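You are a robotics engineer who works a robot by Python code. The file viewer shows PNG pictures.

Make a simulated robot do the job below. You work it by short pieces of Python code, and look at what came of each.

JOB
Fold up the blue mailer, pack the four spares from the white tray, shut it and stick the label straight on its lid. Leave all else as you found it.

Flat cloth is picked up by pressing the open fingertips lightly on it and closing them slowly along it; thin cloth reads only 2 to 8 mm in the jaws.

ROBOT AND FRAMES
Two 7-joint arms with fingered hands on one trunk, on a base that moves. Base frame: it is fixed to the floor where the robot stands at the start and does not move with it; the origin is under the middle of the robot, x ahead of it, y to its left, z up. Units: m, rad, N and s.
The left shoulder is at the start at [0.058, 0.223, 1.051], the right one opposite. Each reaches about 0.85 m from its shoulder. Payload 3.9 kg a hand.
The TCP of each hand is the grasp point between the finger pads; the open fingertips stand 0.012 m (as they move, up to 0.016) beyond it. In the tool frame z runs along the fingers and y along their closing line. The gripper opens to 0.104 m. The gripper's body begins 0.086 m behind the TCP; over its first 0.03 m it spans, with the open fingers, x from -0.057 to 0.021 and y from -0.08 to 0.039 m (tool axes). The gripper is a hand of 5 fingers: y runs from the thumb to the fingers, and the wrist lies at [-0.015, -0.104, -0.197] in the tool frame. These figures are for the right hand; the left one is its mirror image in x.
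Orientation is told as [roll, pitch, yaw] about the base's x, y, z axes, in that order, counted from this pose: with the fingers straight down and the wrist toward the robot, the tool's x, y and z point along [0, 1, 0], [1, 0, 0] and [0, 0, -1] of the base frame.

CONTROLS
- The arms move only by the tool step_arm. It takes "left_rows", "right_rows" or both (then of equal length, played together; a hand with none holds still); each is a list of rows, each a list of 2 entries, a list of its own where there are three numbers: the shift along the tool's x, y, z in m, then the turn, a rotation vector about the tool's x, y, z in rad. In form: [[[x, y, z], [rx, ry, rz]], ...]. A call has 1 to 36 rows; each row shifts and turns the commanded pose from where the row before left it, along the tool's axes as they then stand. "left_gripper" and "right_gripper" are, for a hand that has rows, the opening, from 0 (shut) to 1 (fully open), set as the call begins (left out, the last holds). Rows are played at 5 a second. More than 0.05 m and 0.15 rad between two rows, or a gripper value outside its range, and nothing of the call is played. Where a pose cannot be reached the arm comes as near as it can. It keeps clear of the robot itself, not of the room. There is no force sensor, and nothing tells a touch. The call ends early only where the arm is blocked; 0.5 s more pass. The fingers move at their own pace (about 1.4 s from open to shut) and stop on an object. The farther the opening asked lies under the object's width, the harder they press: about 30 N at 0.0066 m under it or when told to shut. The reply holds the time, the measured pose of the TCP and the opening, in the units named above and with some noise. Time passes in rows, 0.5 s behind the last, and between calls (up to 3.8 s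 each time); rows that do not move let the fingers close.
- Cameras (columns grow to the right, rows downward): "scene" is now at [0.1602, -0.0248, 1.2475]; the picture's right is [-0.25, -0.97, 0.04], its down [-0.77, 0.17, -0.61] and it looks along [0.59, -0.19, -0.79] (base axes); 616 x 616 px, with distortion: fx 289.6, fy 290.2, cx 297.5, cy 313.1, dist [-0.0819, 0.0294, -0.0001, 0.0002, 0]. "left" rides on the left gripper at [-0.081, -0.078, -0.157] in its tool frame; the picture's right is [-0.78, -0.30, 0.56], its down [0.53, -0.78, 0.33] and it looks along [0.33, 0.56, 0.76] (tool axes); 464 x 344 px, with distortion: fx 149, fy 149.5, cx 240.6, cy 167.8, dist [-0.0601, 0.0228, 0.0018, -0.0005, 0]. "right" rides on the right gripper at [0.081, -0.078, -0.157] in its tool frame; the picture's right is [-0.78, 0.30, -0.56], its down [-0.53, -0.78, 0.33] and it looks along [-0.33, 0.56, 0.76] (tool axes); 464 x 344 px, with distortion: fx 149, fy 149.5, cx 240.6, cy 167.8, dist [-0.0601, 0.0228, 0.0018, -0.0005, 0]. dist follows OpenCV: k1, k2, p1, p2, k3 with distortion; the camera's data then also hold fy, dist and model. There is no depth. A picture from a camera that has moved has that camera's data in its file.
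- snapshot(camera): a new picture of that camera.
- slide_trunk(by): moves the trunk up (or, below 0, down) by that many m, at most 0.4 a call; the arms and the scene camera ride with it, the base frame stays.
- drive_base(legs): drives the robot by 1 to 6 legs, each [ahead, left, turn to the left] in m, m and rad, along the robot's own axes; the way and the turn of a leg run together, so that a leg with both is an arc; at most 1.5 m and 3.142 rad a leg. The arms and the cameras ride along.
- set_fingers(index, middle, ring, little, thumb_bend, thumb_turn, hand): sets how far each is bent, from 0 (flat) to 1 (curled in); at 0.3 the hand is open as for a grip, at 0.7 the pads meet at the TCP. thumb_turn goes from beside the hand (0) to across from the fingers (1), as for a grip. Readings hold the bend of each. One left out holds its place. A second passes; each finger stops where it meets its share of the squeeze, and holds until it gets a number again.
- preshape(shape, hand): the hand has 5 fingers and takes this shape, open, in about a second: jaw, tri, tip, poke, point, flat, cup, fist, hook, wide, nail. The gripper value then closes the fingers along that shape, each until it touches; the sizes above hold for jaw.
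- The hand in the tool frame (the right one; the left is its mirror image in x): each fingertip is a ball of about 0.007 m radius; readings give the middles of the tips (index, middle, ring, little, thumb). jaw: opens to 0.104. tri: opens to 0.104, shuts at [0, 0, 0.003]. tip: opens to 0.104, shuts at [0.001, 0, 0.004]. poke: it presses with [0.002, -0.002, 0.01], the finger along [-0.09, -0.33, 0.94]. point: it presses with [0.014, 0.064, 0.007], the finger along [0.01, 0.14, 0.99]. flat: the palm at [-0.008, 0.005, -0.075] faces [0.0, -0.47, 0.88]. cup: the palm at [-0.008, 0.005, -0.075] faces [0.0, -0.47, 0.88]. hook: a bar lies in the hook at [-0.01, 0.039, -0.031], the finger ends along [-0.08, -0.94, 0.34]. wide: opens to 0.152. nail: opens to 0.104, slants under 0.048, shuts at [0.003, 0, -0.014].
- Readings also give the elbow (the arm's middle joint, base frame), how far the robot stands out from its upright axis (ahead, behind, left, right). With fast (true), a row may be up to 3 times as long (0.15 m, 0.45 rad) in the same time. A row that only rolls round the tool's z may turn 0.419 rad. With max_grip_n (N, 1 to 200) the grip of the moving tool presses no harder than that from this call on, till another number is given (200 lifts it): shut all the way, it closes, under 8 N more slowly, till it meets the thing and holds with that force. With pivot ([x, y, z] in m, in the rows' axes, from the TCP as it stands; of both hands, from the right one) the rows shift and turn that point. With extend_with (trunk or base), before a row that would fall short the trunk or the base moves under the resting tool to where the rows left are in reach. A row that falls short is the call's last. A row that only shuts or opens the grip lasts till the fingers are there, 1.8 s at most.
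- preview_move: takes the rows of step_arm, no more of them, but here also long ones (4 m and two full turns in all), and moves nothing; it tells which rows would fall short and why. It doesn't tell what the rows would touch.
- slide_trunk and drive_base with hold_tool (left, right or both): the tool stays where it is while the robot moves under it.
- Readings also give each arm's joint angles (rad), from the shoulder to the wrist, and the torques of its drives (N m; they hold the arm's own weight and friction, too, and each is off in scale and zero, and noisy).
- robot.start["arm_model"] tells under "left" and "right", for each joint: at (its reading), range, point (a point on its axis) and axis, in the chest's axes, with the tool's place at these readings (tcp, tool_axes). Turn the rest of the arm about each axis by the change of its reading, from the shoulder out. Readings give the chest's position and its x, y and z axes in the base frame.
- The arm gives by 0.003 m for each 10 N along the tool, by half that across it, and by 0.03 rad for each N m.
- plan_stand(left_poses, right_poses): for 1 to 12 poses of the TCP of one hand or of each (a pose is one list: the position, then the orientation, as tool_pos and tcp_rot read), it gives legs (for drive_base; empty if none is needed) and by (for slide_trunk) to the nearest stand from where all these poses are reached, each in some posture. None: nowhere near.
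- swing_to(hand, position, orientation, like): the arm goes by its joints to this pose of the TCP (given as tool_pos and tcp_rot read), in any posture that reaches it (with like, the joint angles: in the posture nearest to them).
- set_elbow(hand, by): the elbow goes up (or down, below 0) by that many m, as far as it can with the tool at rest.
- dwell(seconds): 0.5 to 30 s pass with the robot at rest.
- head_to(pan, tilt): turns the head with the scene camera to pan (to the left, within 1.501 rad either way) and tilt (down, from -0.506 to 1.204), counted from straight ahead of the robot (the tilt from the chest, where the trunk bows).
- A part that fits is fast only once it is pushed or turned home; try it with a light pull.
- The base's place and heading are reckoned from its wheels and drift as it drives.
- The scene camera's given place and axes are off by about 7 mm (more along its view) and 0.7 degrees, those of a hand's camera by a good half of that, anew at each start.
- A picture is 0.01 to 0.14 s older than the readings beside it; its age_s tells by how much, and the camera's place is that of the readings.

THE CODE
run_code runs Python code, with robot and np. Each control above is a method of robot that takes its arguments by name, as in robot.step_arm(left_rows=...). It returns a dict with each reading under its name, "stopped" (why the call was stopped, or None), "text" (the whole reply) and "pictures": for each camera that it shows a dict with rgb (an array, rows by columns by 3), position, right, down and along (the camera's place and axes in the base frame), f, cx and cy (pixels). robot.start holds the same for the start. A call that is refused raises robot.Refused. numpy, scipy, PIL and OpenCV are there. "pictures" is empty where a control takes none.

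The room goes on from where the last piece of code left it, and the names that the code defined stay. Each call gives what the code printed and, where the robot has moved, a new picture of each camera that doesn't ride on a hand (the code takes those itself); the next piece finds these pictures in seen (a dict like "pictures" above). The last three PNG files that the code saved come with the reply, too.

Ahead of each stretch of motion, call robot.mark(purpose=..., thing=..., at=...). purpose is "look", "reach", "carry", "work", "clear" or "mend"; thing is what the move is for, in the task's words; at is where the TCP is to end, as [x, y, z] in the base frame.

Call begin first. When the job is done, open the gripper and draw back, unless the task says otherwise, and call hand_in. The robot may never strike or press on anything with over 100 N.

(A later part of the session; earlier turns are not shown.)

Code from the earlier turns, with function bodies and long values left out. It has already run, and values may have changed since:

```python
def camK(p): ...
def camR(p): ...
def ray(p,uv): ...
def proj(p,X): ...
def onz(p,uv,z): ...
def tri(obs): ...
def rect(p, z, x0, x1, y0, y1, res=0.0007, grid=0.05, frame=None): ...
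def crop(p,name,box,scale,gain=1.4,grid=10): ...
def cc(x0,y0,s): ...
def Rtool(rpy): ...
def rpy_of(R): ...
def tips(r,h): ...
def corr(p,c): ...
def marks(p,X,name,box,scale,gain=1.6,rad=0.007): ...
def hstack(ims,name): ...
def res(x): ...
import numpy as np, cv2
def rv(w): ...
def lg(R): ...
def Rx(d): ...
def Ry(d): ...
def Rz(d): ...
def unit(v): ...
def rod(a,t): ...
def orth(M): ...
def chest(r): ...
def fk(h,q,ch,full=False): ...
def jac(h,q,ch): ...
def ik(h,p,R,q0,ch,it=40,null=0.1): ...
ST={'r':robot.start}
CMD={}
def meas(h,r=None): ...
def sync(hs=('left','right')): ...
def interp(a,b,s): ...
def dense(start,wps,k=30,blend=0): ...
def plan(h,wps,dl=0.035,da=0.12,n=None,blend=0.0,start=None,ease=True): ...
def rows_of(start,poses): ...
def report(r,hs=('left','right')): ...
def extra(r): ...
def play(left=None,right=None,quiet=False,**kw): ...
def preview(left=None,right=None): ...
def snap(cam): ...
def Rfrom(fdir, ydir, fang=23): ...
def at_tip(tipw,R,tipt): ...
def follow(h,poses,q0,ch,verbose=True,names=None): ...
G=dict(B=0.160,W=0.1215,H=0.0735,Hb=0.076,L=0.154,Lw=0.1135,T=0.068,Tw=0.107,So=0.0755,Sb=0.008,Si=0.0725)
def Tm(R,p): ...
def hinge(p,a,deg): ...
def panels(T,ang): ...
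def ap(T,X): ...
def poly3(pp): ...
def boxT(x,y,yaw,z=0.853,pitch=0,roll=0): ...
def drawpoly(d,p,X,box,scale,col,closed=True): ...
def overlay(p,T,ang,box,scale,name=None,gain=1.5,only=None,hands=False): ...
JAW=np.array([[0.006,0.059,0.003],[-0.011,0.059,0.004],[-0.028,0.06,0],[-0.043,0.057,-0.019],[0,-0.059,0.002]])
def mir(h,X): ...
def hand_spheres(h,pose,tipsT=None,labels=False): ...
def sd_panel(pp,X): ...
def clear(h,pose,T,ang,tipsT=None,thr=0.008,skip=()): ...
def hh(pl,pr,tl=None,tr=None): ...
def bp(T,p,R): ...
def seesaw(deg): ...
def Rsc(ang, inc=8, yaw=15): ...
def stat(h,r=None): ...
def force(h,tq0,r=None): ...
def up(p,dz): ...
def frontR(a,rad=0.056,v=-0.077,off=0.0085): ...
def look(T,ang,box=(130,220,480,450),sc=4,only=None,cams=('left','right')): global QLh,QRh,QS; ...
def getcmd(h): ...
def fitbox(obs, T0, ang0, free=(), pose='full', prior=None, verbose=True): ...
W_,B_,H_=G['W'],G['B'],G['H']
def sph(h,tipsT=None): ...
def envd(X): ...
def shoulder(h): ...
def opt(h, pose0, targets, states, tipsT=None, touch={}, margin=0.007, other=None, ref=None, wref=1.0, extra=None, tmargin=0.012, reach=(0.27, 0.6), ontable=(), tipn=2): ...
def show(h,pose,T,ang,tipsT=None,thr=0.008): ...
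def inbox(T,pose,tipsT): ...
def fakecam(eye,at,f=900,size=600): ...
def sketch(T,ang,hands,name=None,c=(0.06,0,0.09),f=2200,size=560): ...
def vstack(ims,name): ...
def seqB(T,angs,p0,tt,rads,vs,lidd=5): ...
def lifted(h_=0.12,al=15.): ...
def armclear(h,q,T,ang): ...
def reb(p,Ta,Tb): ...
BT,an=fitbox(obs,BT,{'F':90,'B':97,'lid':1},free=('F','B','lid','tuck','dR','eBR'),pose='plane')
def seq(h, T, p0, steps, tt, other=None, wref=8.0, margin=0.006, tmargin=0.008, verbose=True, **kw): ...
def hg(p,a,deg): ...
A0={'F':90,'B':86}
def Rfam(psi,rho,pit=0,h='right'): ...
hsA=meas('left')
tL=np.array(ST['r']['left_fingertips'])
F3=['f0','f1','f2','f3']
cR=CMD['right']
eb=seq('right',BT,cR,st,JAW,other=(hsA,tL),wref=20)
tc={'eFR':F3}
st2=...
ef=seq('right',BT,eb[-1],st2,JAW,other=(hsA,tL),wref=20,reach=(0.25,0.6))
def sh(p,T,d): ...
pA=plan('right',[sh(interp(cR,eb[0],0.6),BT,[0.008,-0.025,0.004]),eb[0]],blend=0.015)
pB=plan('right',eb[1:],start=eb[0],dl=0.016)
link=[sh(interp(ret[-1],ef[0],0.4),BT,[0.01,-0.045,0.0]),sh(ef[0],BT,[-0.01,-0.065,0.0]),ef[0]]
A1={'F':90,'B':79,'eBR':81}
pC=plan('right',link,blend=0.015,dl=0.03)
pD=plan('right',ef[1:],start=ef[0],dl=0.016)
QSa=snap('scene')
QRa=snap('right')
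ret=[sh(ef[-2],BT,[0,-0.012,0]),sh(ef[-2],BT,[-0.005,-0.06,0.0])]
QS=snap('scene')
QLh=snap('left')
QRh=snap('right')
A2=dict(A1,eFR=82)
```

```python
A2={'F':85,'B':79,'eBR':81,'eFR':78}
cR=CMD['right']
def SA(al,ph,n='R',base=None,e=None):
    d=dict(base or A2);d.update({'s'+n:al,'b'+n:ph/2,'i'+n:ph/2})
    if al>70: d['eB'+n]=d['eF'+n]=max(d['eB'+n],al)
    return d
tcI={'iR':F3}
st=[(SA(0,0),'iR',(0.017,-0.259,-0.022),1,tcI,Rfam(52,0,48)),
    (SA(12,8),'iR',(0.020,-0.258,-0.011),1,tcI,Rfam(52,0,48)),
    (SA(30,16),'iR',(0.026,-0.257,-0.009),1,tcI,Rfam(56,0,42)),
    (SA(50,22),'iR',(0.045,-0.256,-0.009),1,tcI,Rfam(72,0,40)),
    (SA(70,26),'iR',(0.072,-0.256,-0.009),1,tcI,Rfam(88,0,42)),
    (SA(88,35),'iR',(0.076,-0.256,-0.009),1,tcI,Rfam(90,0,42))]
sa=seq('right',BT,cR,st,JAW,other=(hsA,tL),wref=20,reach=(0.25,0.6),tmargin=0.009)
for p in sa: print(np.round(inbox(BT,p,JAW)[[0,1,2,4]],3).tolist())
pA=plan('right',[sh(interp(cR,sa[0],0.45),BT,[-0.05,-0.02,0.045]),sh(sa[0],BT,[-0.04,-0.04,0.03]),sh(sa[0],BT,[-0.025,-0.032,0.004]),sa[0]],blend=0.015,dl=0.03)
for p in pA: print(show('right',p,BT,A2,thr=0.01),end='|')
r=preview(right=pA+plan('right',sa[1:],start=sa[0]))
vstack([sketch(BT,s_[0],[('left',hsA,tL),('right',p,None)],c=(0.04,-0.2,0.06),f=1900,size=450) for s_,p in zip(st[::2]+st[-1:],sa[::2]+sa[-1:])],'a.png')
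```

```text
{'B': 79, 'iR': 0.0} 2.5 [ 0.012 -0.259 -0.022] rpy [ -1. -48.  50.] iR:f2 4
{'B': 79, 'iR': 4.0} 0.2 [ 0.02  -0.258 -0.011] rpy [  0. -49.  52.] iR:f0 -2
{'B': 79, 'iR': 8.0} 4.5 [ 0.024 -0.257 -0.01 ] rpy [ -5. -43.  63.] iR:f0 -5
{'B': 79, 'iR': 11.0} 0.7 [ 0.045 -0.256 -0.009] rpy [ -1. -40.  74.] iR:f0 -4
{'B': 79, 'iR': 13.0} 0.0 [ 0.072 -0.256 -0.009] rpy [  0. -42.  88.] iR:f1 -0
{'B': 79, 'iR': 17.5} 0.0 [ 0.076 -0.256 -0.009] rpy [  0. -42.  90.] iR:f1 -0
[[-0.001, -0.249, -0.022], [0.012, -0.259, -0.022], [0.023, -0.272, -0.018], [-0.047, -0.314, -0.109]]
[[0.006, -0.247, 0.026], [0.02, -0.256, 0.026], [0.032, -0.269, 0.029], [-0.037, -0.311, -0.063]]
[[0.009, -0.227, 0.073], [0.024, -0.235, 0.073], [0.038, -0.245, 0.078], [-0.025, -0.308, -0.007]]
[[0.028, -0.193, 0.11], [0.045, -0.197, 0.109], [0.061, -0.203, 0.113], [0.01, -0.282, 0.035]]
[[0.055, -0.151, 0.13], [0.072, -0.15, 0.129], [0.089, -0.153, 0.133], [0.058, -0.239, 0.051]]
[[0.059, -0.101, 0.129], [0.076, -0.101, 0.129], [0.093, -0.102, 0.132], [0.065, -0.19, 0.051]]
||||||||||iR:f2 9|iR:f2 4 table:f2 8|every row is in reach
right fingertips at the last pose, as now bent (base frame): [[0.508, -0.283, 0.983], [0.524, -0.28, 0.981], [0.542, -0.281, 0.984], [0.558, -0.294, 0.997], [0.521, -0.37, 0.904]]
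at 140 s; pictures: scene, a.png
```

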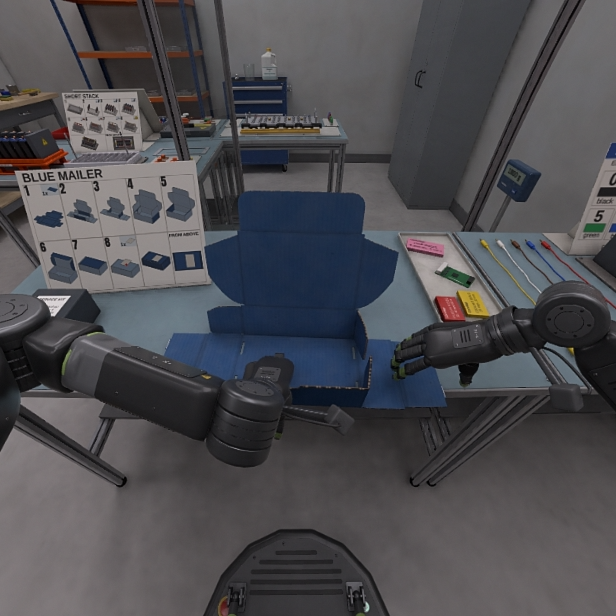

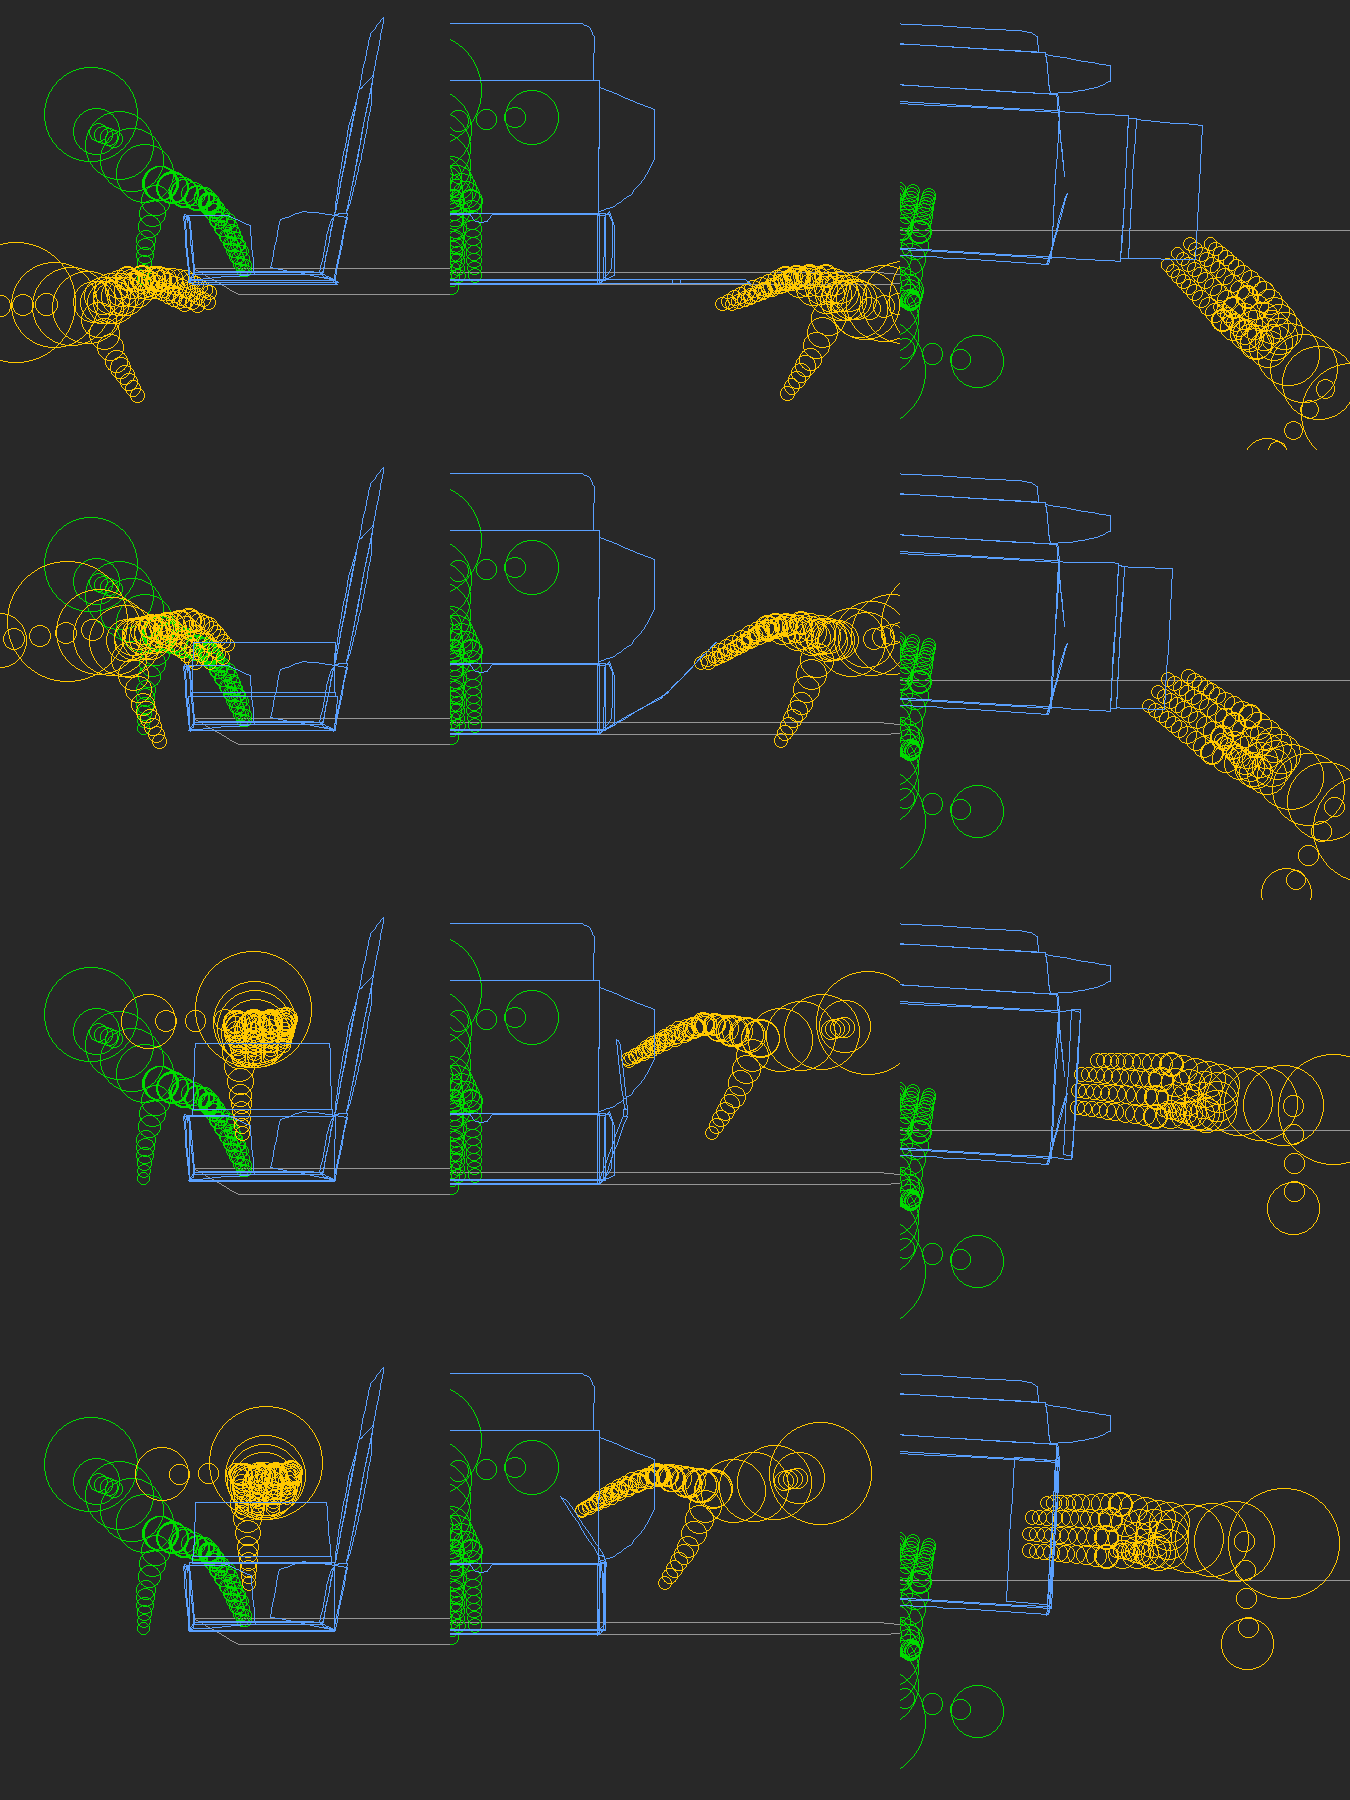

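```python
s0=sh(sa[0],BT,[0,0,-0.003])
pA=plan('right',[sh(interp(cR,sa[0],0.45),BT,[-0.05,-0.02,0.045]),sh(s0,BT,[-0.04,-0.04,0.03]),sh(s0,BT,[-0.025,-0.032,0.003]),s0],blend=0.015,dl=0.03)
robot.mark(purpose="reach", thing="right side flap of the blue mailer", at=s0[0].tolist())
r=play(right=pA)
QRa=snap('right')
overlay(QRa,BT,A2,(100,50,400,300),3,'c.png')
robot.mark(purpose="work", thing="raise the right side flap of the blue mailer", at=sa[-1][0].tolist())
r=play(right=plan('right',sa[1:4],dl=0.02)); stat('left');stat('right')
look(BT,SA(50,22),box=(260,250,560,470),sc=4)
```

```text
right pos [ 0.4401 -0.4712  0.7865] err mm [-0.1 -0.2 -0.2] rot err [-0.001  0.003  0.003] w 0.1007 q [-0.384, 0.323, 0.503, 1.873, 1.951, -1.164, -1.524]
right pos [ 0.4802 -0.4238  0.9264] err mm [-1.2 -0.9 -1.3] rot err [ 0.005  0.002 -0.002] w 0.103 q [0.031, 0.759, 0.255, 1.955, 2.004, -1.274, -1.059]
left err [ 3.2 -0.1  6.8] tips z [0.8522 0.8516 0.8574 0.8748 0.8428] bend [0.3, 0.3, 0.3, 0.31, 0.35, 0.97] tq [5.61, 0.86, 1.08, 1.3, 2.14, 0.34, -0.09]
right err [-1.2 -0.9 -1.3] tips z [0.9508 0.9546 0.9581 0.9712 0.8796] bend [0.33, 0.31, 0.3, 0.3, 0.3, 0.97] tq [6.84, 8.67, 4.59, 4.1, 0.98, 0.61, 0.01]
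at 146 s; pictures: scene, c.png, a.png, b.png
```

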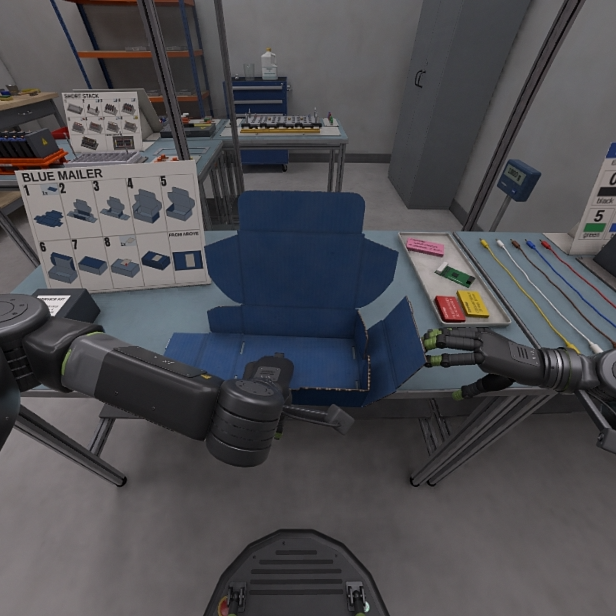

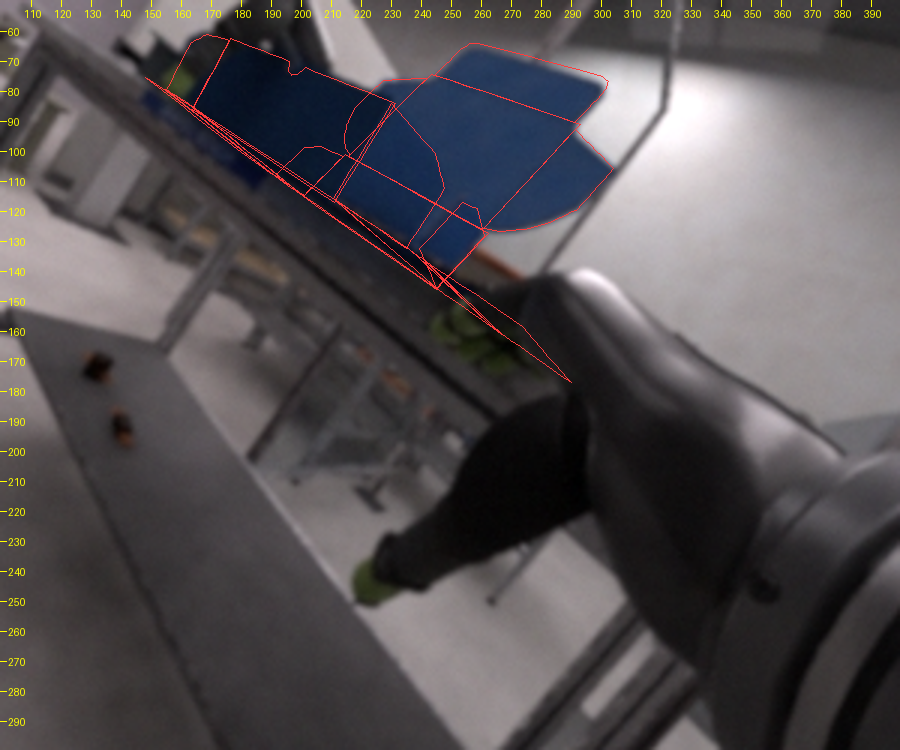

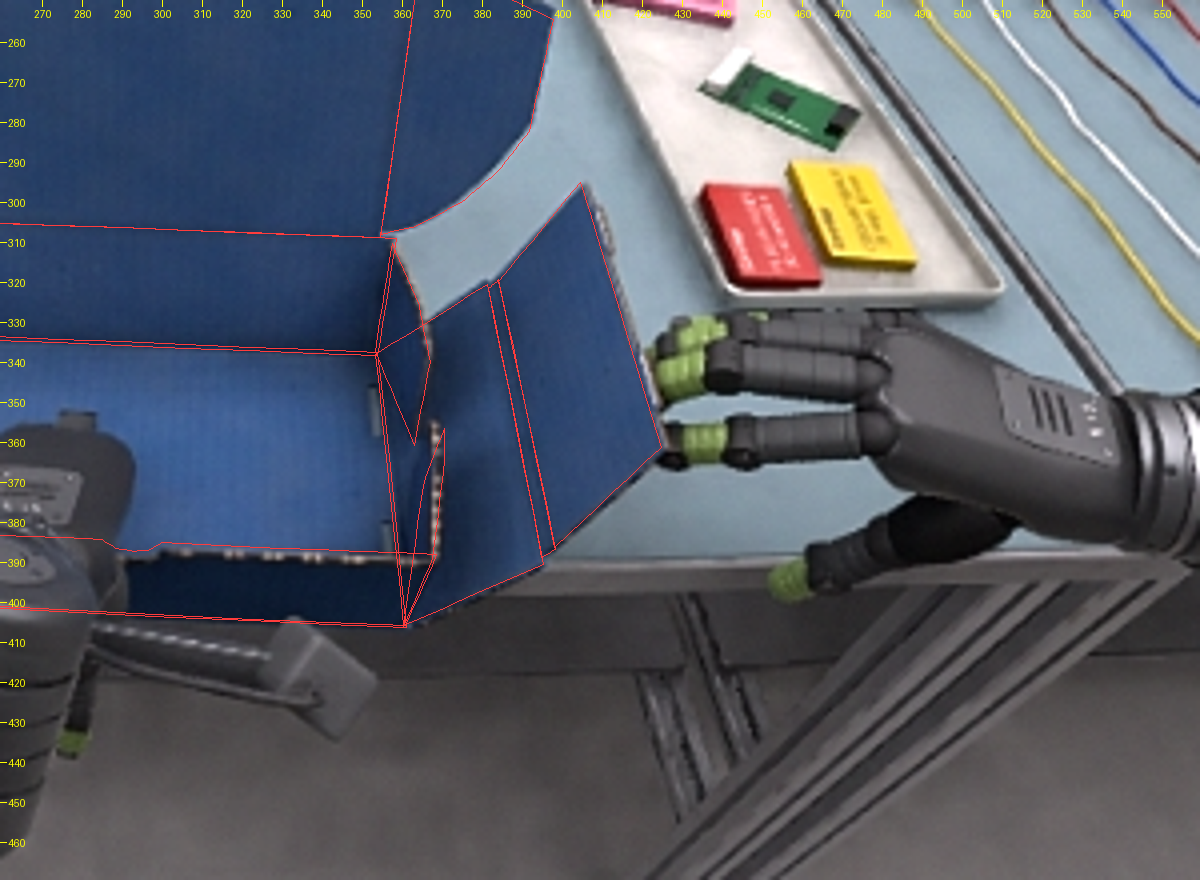

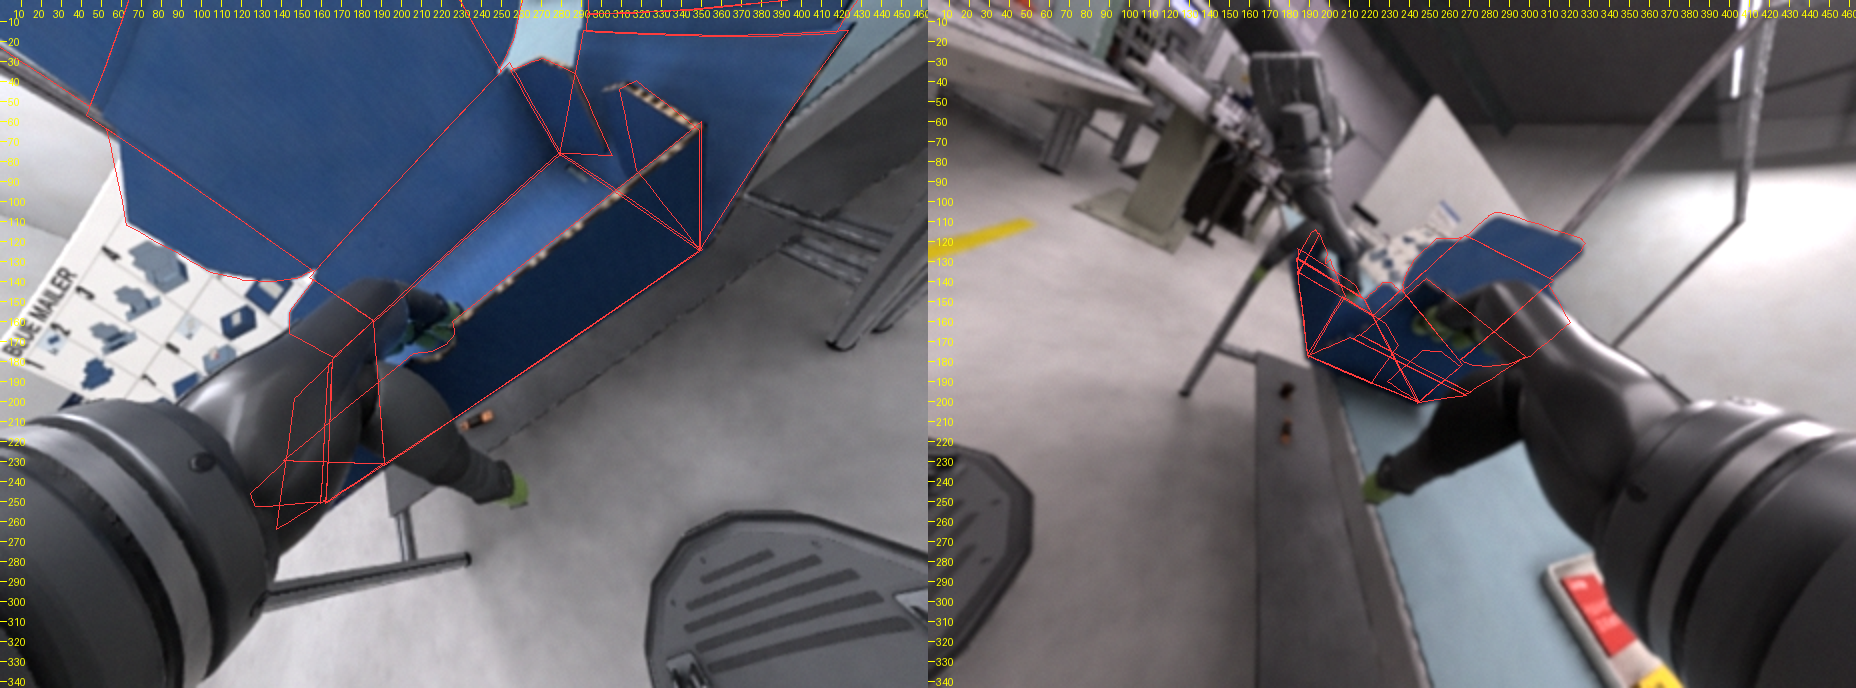

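```python
SHUT=np.array([[0.006,0.007,0.004],[-0.011,0.007,0.004],[-0.027,0.008,0],[-0.042,0.01,-0.012],[0,-0.008,0.003]])
def jaw(g,h='right'):
    t=SHUT+(JAW-SHUT)*g; t[3,2]=-0.012-0.007*max(0,(g-0.5)*2); return mir(h,t)
G['Sb']=0.007;G['Si']=0.0735
def rollseq(h,T,p0,steps,base,other,uc=0.078):
    n='R' if h=='right' else 'L';s=-1 if h=='right' else 1;out=[];p=p0
    for al,ph,g,d,zt,pit in steps:
        an_=SA(al,ph,n,base);P=panels(T,an_);tt=jaw(g,h)
        Ti,Ts=P['i'+n][0],P['s'+n][0]
        tg=[(tt[1],ap(Ti,[uc+0.004,s*(0.204+d),-0.009]),np.diag([0.5,0.35,2])@Ti[:3,:3].T),(tt[4],ap(Ts,[uc-0.007,s*(W_+zt),-0.009]),np.diag([0.5,0.15,2])@Ts[:3,:3].T)]
        R=T[:3,:3]@Rfam(90,0,pit,h);p=((tg[0][1]+tg[1][1])/2,R)
        p,c=opt(h,p,tg,[(T,an_)],tipsT=tt,touch={'i'+n:F3,'s'+n:['t'],'eF'+n:['t']+F3,'eB'+n:['t']+F3},margin=0.004,tmargin=0.006,other=other,wref=15,reach=(0.25,0.6),extra=lambda p_,R_:60*(T[:3,:3].T@R_[:,0])[1:])
        X=p[0]+tt@p[1].T
        print(al,ph,g,round(c,1),'f',np.round(ap(np.linalg.inv(Ti),X[1])-[0,s*0.204,0],3),'t',np.round(ap(np.linalg.inv(Ts),X[4])-[0,s*W_,0],3),'rpy',np.degrees(rpy_of(T[:3,:3].T@p[1])).round(),show(h,p,T,an_,tt,thr=0.006))
        out.append(p)
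    return out
steps=[(90,70,0.72,0.054,0.04,36),(90,90,0.72,0.057,0.035,30),(90,110,0.62,0.058,0.035,22),(90,130,0.5,0.058,0.032,10),(90,150,0.33,0.056,0.03,2),(90,168,0.16,0.053,0.028,0),(90,180,0.05,0.05,0.028,0)]
rs=rollseq('right',BT,sa[-1],steps,A2,(hsA,tL))
vstack([sketch(BT,SA(s_[0],s_[1]),[('left',hsA,tL),('right',p,jaw(s_[2]))],c=(0.06,-0.12,0.1),f=2200,size=450) for s_,p in zip(steps[::2],rs[::2])],'a.png')
r=preview(right=plan('right',sa[4:]+rs))
```

```text
90 70 0.72 4.5 f [ 0.082 -0.058 -0.009] t [ 0.071 -0.045 -0.009] rpy [ -0. -46.  90.] eFR:t 0 sR:t 0 iR:f1 -0
90 90 0.72 2.1 f [ 0.082 -0.06  -0.009] t [ 0.071 -0.037 -0.009] rpy [ -0. -36.  90.] eFR:t 0 sR:t 0 iR:f1 -0
90 110 0.62 0.5 f [ 0.082 -0.06  -0.009] t [ 0.071 -0.035 -0.009] rpy [ -0. -24.  90.] eFR:t 0 sR:t 0 iR:f1 0
90 130 0.5 0.6 f [ 0.082 -0.061 -0.009] t [ 0.071 -0.033 -0.009] rpy [ -0. -12.  90.] eFR:t 0 sR:t 0 iR:f1 0
90 150 0.33 0.0 f [ 0.082 -0.056 -0.009] t [ 0.071 -0.031 -0.009] rpy [-0. -2. 90.] eFR:t 0 sR:t 0 iR:f1 0
90 168 0.16 1.0 f [ 0.082 -0.051 -0.009] t [ 0.071 -0.029 -0.009] rpy [-0. -1. 90.] eFR:t -0 sR:t -0 iR:f0 -0
90 180 0.05 3.2 f [ 0.082 -0.05  -0.008] t [ 0.071 -0.027 -0.008] rpy [ 0. -1. 91.] eFR:t -1 sR:t -1 iR:f0 -1
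every row is in reach
right fingertips at the last pose, as now bent (base frame): [[0.51, -0.242, 0.877], [0.527, -0.237, 0.877], [0.544, -0.236, 0.881], [0.559, -0.237, 0.9], [0.526, -0.356, 0.878]]
at 148 s; pictures: scene, a.png
```

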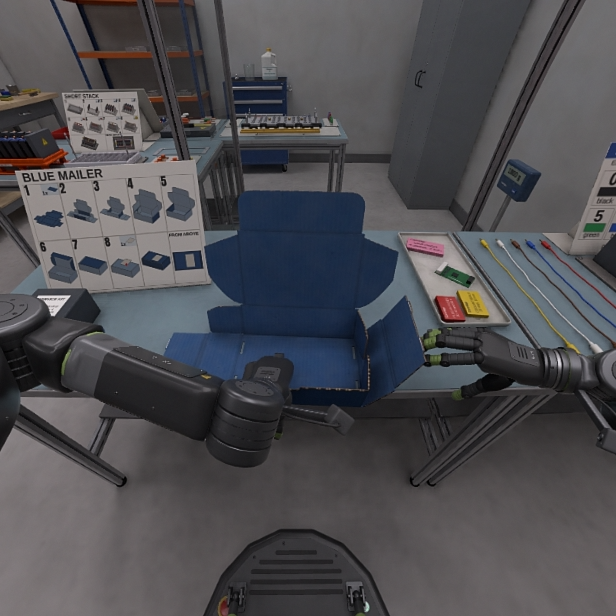

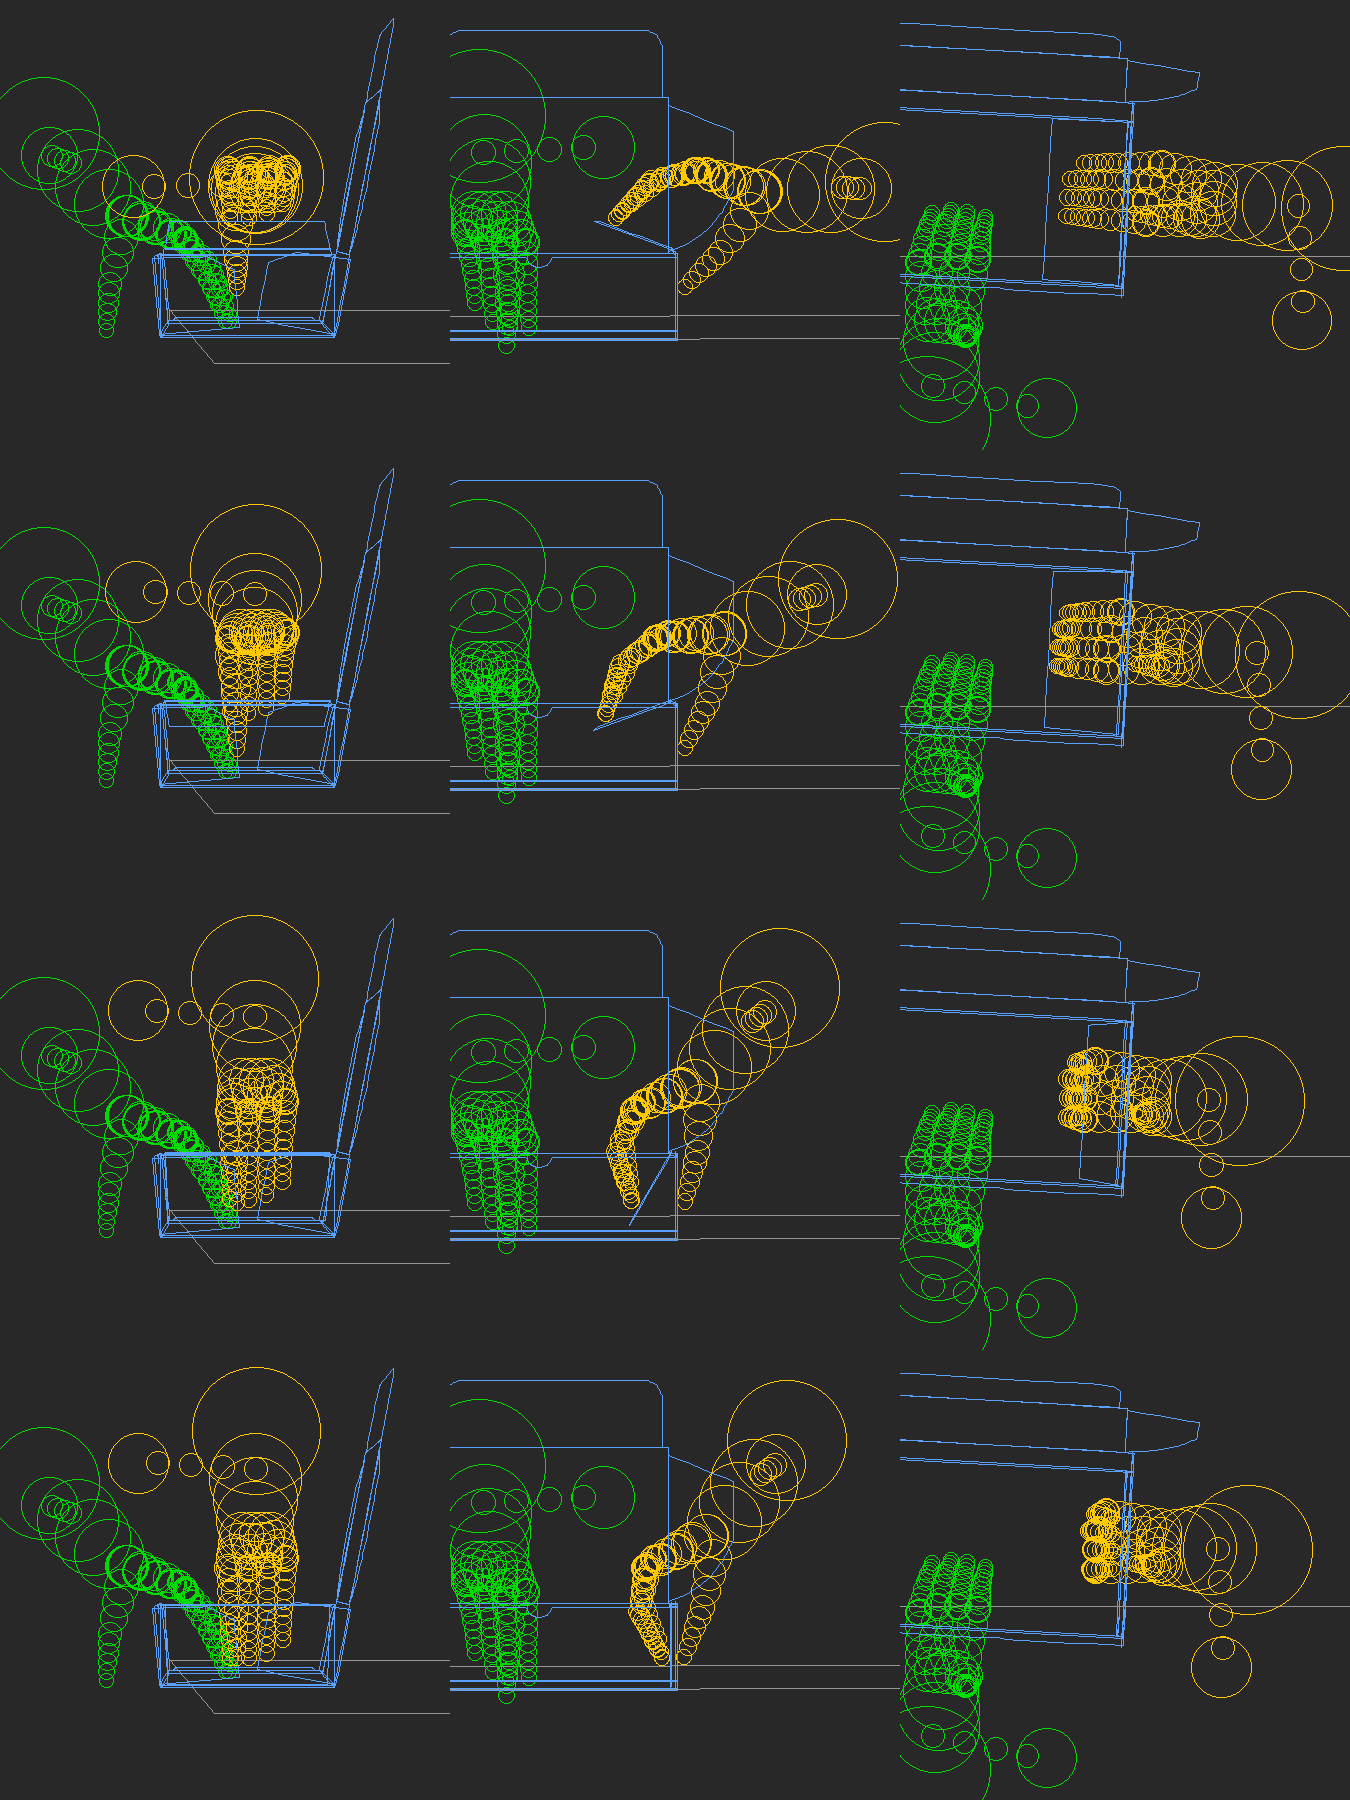

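```python
import inspect
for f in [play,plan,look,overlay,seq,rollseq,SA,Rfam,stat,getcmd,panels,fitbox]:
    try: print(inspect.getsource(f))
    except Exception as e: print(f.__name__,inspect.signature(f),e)
print(steps)
print([ (np.round(p[0],4), np.round(rpy_of(p[1]),3)) for p in sa])
print([ (np.round(p[0],4), np.round(rpy_of(p[1]),3)) for p in rs])
print(CMD)
print(G)
```

```text
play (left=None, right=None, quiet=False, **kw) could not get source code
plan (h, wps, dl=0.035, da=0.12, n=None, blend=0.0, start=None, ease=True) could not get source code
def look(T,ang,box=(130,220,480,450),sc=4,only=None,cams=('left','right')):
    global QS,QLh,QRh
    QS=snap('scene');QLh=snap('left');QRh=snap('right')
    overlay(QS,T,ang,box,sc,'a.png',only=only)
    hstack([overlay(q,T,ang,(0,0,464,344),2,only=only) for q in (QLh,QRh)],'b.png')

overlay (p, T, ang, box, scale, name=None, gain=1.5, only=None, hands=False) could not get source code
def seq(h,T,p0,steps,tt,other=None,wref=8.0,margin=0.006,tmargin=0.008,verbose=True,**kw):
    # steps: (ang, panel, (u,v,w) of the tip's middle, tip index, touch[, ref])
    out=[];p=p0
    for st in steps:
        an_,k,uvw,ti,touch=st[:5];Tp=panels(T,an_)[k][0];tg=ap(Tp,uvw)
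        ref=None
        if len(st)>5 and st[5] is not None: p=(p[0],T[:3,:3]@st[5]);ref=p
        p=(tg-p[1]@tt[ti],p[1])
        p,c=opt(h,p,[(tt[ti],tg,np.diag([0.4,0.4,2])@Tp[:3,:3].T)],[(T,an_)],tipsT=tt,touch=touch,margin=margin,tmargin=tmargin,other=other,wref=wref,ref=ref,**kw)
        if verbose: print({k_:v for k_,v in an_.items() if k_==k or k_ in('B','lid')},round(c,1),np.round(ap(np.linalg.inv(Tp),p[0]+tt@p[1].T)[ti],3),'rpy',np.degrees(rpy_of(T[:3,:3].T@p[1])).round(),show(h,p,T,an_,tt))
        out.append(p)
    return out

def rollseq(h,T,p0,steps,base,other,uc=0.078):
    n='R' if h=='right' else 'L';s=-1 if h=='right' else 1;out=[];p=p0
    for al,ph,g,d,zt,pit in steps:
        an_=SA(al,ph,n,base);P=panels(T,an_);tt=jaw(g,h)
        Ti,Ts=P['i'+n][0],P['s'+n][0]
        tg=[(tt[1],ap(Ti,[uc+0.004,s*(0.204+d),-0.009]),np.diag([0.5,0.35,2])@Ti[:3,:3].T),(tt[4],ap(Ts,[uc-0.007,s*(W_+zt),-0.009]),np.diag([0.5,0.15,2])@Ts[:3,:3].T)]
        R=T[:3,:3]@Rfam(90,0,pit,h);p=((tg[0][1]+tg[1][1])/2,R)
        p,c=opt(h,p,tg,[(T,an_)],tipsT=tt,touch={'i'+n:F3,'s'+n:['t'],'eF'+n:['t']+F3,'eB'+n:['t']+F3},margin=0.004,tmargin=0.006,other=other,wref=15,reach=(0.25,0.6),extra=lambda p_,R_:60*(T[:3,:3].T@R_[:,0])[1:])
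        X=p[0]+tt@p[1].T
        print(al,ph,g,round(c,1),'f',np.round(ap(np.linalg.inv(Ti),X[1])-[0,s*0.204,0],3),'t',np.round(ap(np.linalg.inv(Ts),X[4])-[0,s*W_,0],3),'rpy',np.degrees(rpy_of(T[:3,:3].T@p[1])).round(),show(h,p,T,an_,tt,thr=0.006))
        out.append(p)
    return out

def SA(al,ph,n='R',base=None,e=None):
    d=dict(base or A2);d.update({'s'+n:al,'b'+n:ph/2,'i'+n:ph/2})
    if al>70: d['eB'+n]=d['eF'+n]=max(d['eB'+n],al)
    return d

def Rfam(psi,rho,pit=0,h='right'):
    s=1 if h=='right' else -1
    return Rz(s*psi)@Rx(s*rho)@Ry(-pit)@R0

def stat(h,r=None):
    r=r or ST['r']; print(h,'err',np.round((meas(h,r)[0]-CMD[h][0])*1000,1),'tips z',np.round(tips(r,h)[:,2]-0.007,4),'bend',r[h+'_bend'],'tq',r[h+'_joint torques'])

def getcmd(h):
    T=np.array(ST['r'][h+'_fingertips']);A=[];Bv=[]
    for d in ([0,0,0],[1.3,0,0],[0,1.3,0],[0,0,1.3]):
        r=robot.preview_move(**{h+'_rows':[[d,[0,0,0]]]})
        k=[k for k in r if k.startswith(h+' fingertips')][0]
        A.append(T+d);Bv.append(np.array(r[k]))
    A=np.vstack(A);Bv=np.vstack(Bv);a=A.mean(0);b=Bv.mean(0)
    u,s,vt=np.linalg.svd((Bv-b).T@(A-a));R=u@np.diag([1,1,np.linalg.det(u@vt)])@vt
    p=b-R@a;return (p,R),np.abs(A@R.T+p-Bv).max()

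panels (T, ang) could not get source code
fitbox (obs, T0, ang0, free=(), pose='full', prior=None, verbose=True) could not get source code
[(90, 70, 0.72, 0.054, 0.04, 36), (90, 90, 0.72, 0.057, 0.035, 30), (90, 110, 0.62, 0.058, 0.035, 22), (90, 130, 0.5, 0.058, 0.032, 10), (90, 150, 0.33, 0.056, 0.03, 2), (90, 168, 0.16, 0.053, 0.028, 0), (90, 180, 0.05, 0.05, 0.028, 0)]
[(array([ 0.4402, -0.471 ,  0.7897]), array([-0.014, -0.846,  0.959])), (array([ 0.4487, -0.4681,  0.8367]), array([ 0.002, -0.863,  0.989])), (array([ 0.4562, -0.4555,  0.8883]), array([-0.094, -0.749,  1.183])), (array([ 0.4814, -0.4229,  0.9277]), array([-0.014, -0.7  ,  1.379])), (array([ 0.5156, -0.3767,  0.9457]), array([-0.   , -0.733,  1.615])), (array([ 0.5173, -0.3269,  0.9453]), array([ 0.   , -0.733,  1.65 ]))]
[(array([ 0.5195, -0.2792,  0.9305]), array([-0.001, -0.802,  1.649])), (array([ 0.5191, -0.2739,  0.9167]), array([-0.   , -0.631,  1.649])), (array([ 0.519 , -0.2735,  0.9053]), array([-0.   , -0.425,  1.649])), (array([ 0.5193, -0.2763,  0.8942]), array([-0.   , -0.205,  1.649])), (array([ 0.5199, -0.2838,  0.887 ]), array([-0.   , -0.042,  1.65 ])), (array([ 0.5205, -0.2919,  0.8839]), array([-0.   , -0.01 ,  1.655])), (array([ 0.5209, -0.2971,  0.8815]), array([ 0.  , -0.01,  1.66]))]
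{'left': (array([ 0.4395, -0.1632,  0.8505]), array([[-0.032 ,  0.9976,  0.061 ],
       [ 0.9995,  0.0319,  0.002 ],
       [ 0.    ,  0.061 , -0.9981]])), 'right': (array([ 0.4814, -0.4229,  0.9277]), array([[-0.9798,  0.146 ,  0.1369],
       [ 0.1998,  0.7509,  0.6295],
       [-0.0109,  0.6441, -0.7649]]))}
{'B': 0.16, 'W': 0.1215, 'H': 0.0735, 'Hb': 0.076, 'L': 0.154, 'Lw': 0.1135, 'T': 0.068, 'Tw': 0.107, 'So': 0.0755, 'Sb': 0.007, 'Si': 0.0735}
at 148 s; pictures: none, as the robot has not moved
```

```python
look(BT,SA(50,22))
print(ST['r']['text'])
```

```text
time: 146.0
left_tool_pos: [0.4427, -0.1633, 0.8573]
left_tcp_rot: [0.001, -0.1, 0.036]
left_width: 0.0972
left_shape: jaw
left_bend: [0.3, 0.3, 0.3, 0.31, 0.35, 0.97]
left_fingertips: [[-0.0062, 0.057, 0.0038], [0.0116, 0.0588, 0.0046], [0.0267, 0.0602, -0.0011], [0.0426, 0.0571, -0.0189], [-0.0001, -0.0601, 0.0015]]
left_joint angles: [1.461, 0.436, -1.768, 2.29, 0.539, -1.642, 1.791]
left_joint torques: [5.61, 0.86, 1.08, 1.3, 2.14, 0.34, -0.09]
left_elbow: [0.3527, 0.1493, 1.076]
right_tool_pos: [0.4802, -0.4238, 0.9264]
right_tcp_rot: [-0.01, -0.704, 1.374]
right_width: 0.103
right_shape: jaw
right_bend: [0.33, 0.31, 0.3, 0.3, 0.3, 0.97]
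right_fingertips: [[0.0054, 0.0535, 0.0042], [-0.012, 0.0583, 0.0035], [-0.0274, 0.0587, -0.0007], [-0.0424, 0.0569, -0.0192], [0.0004, -0.0593, 0.0019]]
right_joint angles: [0.031, 0.759, 0.255, 1.955, 2.004, -1.274, -1.059]
right_joint torques: [6.84, 8.67, 4.59, 4.1, 0.98, 0.61, 0.01]
right_elbow: [0.1762, -0.6784, 0.9005]
right joints allow a turn about the tool's z of: [3.316, -2.443]
trunk travel left (down, up): [-0.255, 0.137]
robot x, y, heading: [0.0703, -0.237, 0.142]
stands out: [0.451, 0.392, 0.408, 0.523]
chest position: [0.0636, -0.2412, 1.1381]
chest axes: [[0.9881, 0.1378, -0.0689], [-0.138, 0.9904, 0.0015], [0.0685, 0.008, 0.9976]]
head pan, tilt: [0.002, 0.723]
at 150 s; pictures: a.png, b.png
```

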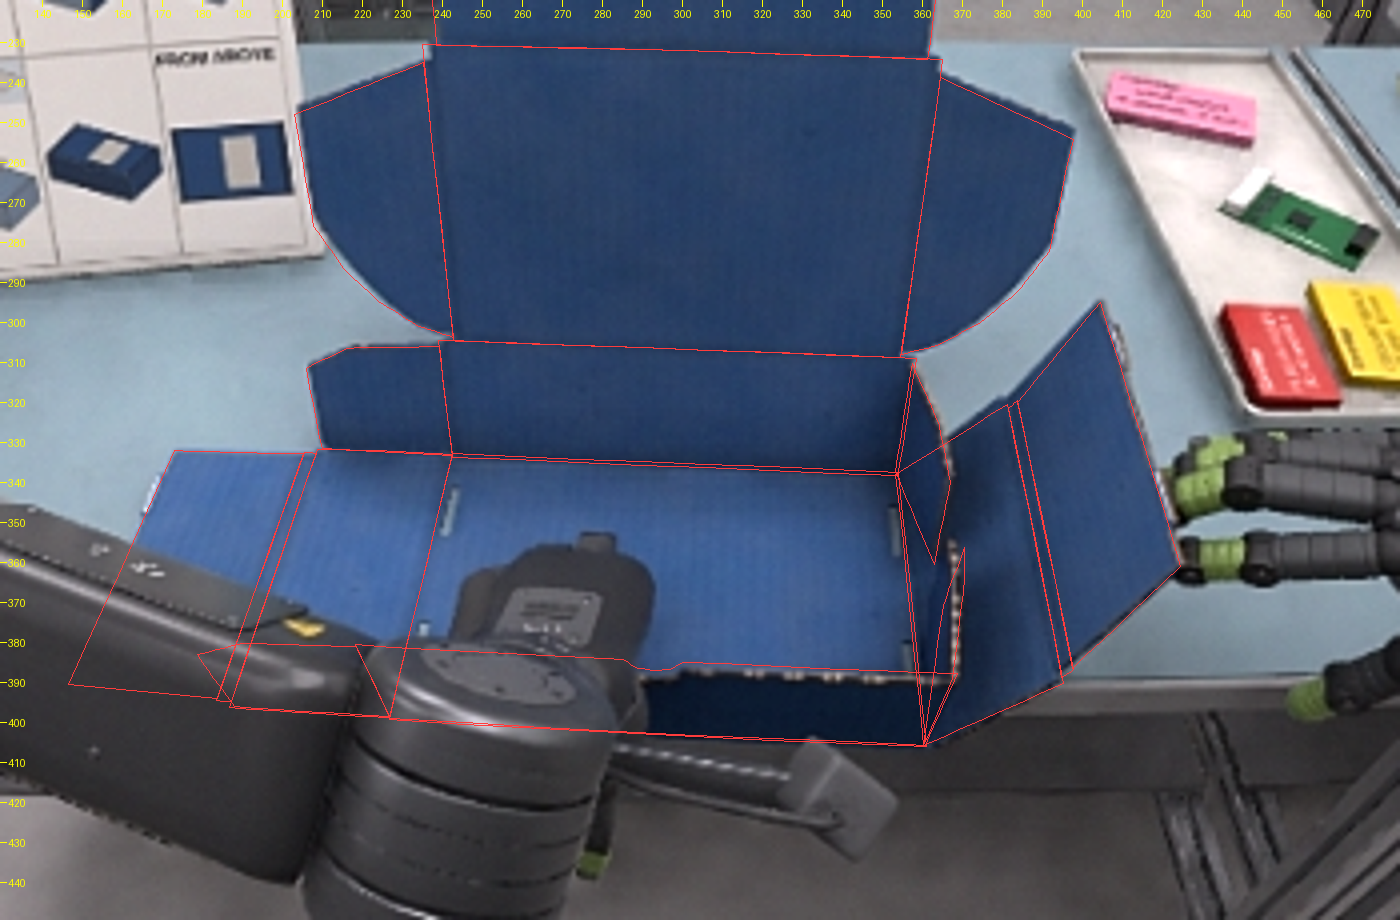

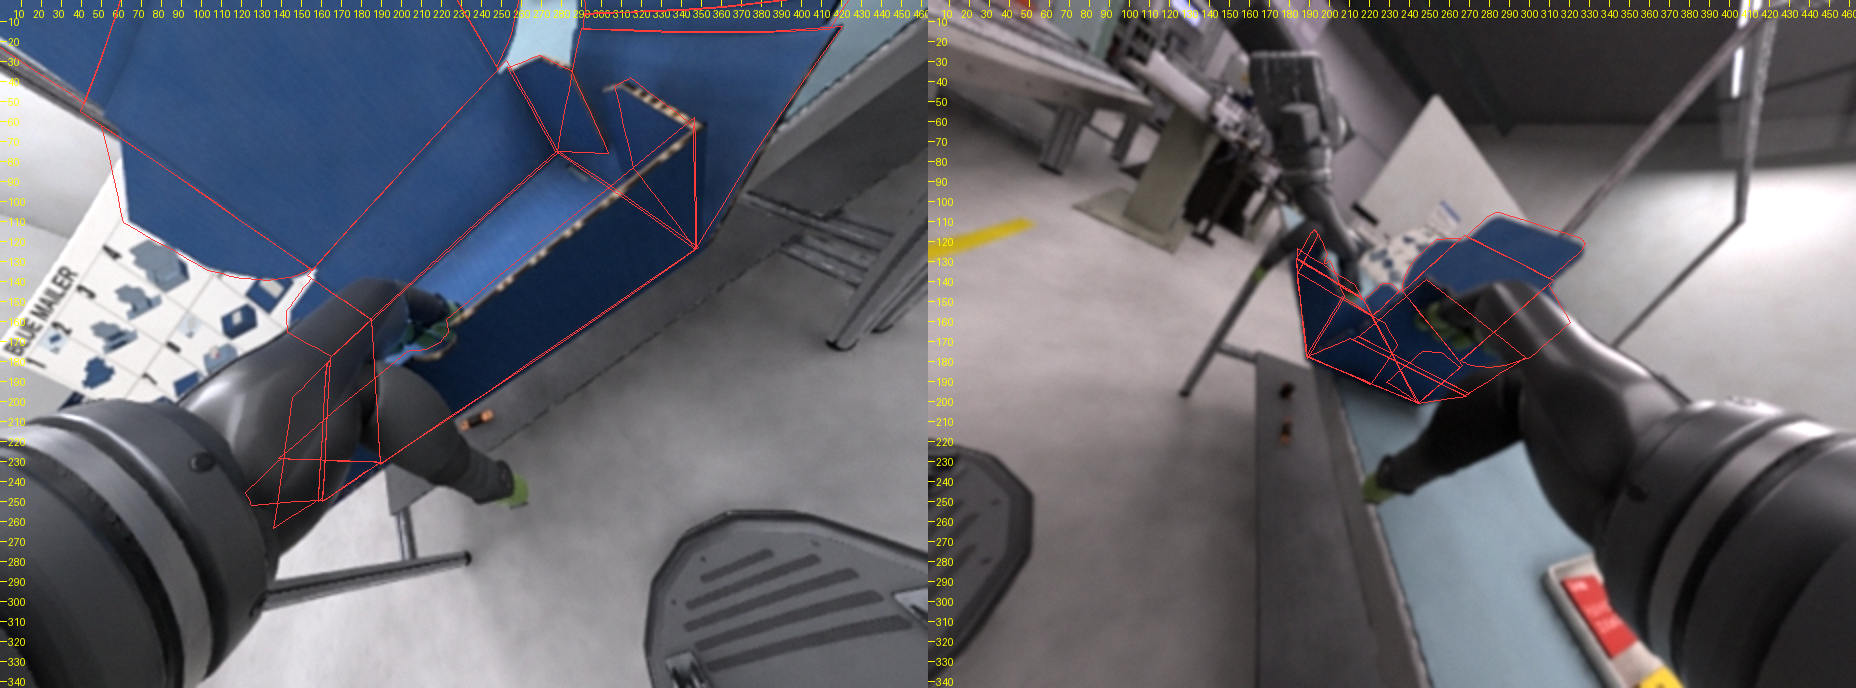

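```python
pp=plan('right',[sa[4],sa[5]],dl=0.02,da=0.08)
print(type(pp),len(pp),pp[0])
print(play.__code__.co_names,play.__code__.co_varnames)
print(preview(right=pp))
```

```text
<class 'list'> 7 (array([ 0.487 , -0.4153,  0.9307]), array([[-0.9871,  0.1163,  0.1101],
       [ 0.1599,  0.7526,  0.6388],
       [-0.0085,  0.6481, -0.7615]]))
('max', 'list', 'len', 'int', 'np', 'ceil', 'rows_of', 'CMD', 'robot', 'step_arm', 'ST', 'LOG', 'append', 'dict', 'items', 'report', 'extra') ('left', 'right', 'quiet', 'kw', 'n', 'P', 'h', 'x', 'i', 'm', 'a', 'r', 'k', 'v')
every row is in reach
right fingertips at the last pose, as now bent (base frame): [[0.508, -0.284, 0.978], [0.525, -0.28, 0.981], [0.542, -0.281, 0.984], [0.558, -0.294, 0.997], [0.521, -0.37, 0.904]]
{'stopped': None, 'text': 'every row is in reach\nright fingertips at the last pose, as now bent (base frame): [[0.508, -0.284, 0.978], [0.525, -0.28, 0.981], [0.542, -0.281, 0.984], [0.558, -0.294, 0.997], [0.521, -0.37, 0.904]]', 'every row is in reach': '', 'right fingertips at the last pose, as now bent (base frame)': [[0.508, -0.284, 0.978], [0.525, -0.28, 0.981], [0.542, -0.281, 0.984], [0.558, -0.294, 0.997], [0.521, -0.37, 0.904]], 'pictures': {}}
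at 152 s; pictures: scene
```

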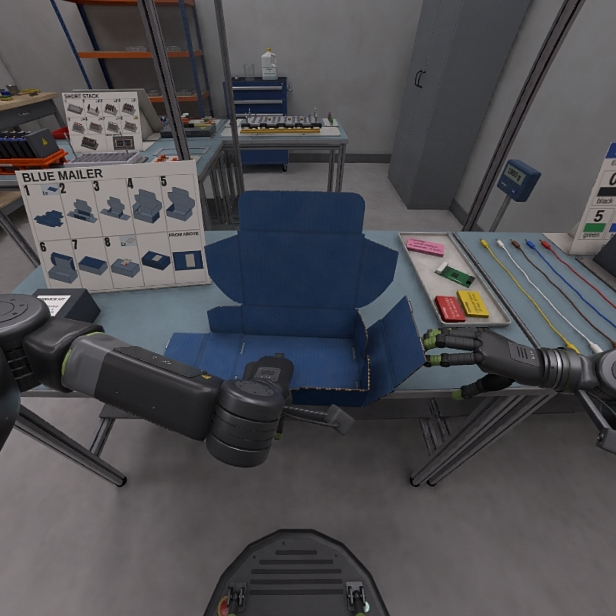

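```python
robot.mark(purpose='work',thing='right side wall of the blue mailer',at=[float(x) for x in sa[5][0]])
play(right=pp)
stat('right');stat('left')
look(BT,SA(88,35))
```

```text
right pos [ 0.5167 -0.3284  0.9434] err mm [-0.6 -1.5 -1.9] rot err [ 0.003  0.    -0.006] w 0.1032 q [0.487, 0.627, -0.143, 1.737, 1.979, -1.391, -1.054]
right err [-0.6 -1.5 -1.9] tips z [0.9742 0.9718 0.9763 0.9888 0.8952] bend [0.3, 0.31, 0.3, 0.3, 0.3, 0.97] tq [11.12, 4.48, 4.01, 4.63, 1.06, 0.64, -0.04]
left err [ 2.9 -0.3  6.9] tips z [0.8523 0.8517 0.8575 0.8749 0.8429] bend [0.3, 0.3, 0.3, 0.31, 0.35, 0.97] tq [5.74, 0.37, 1.15, 1.11, 1.89, 0.26, -0.03]
at 154 s; pictures: scene, a.png, b.png
```

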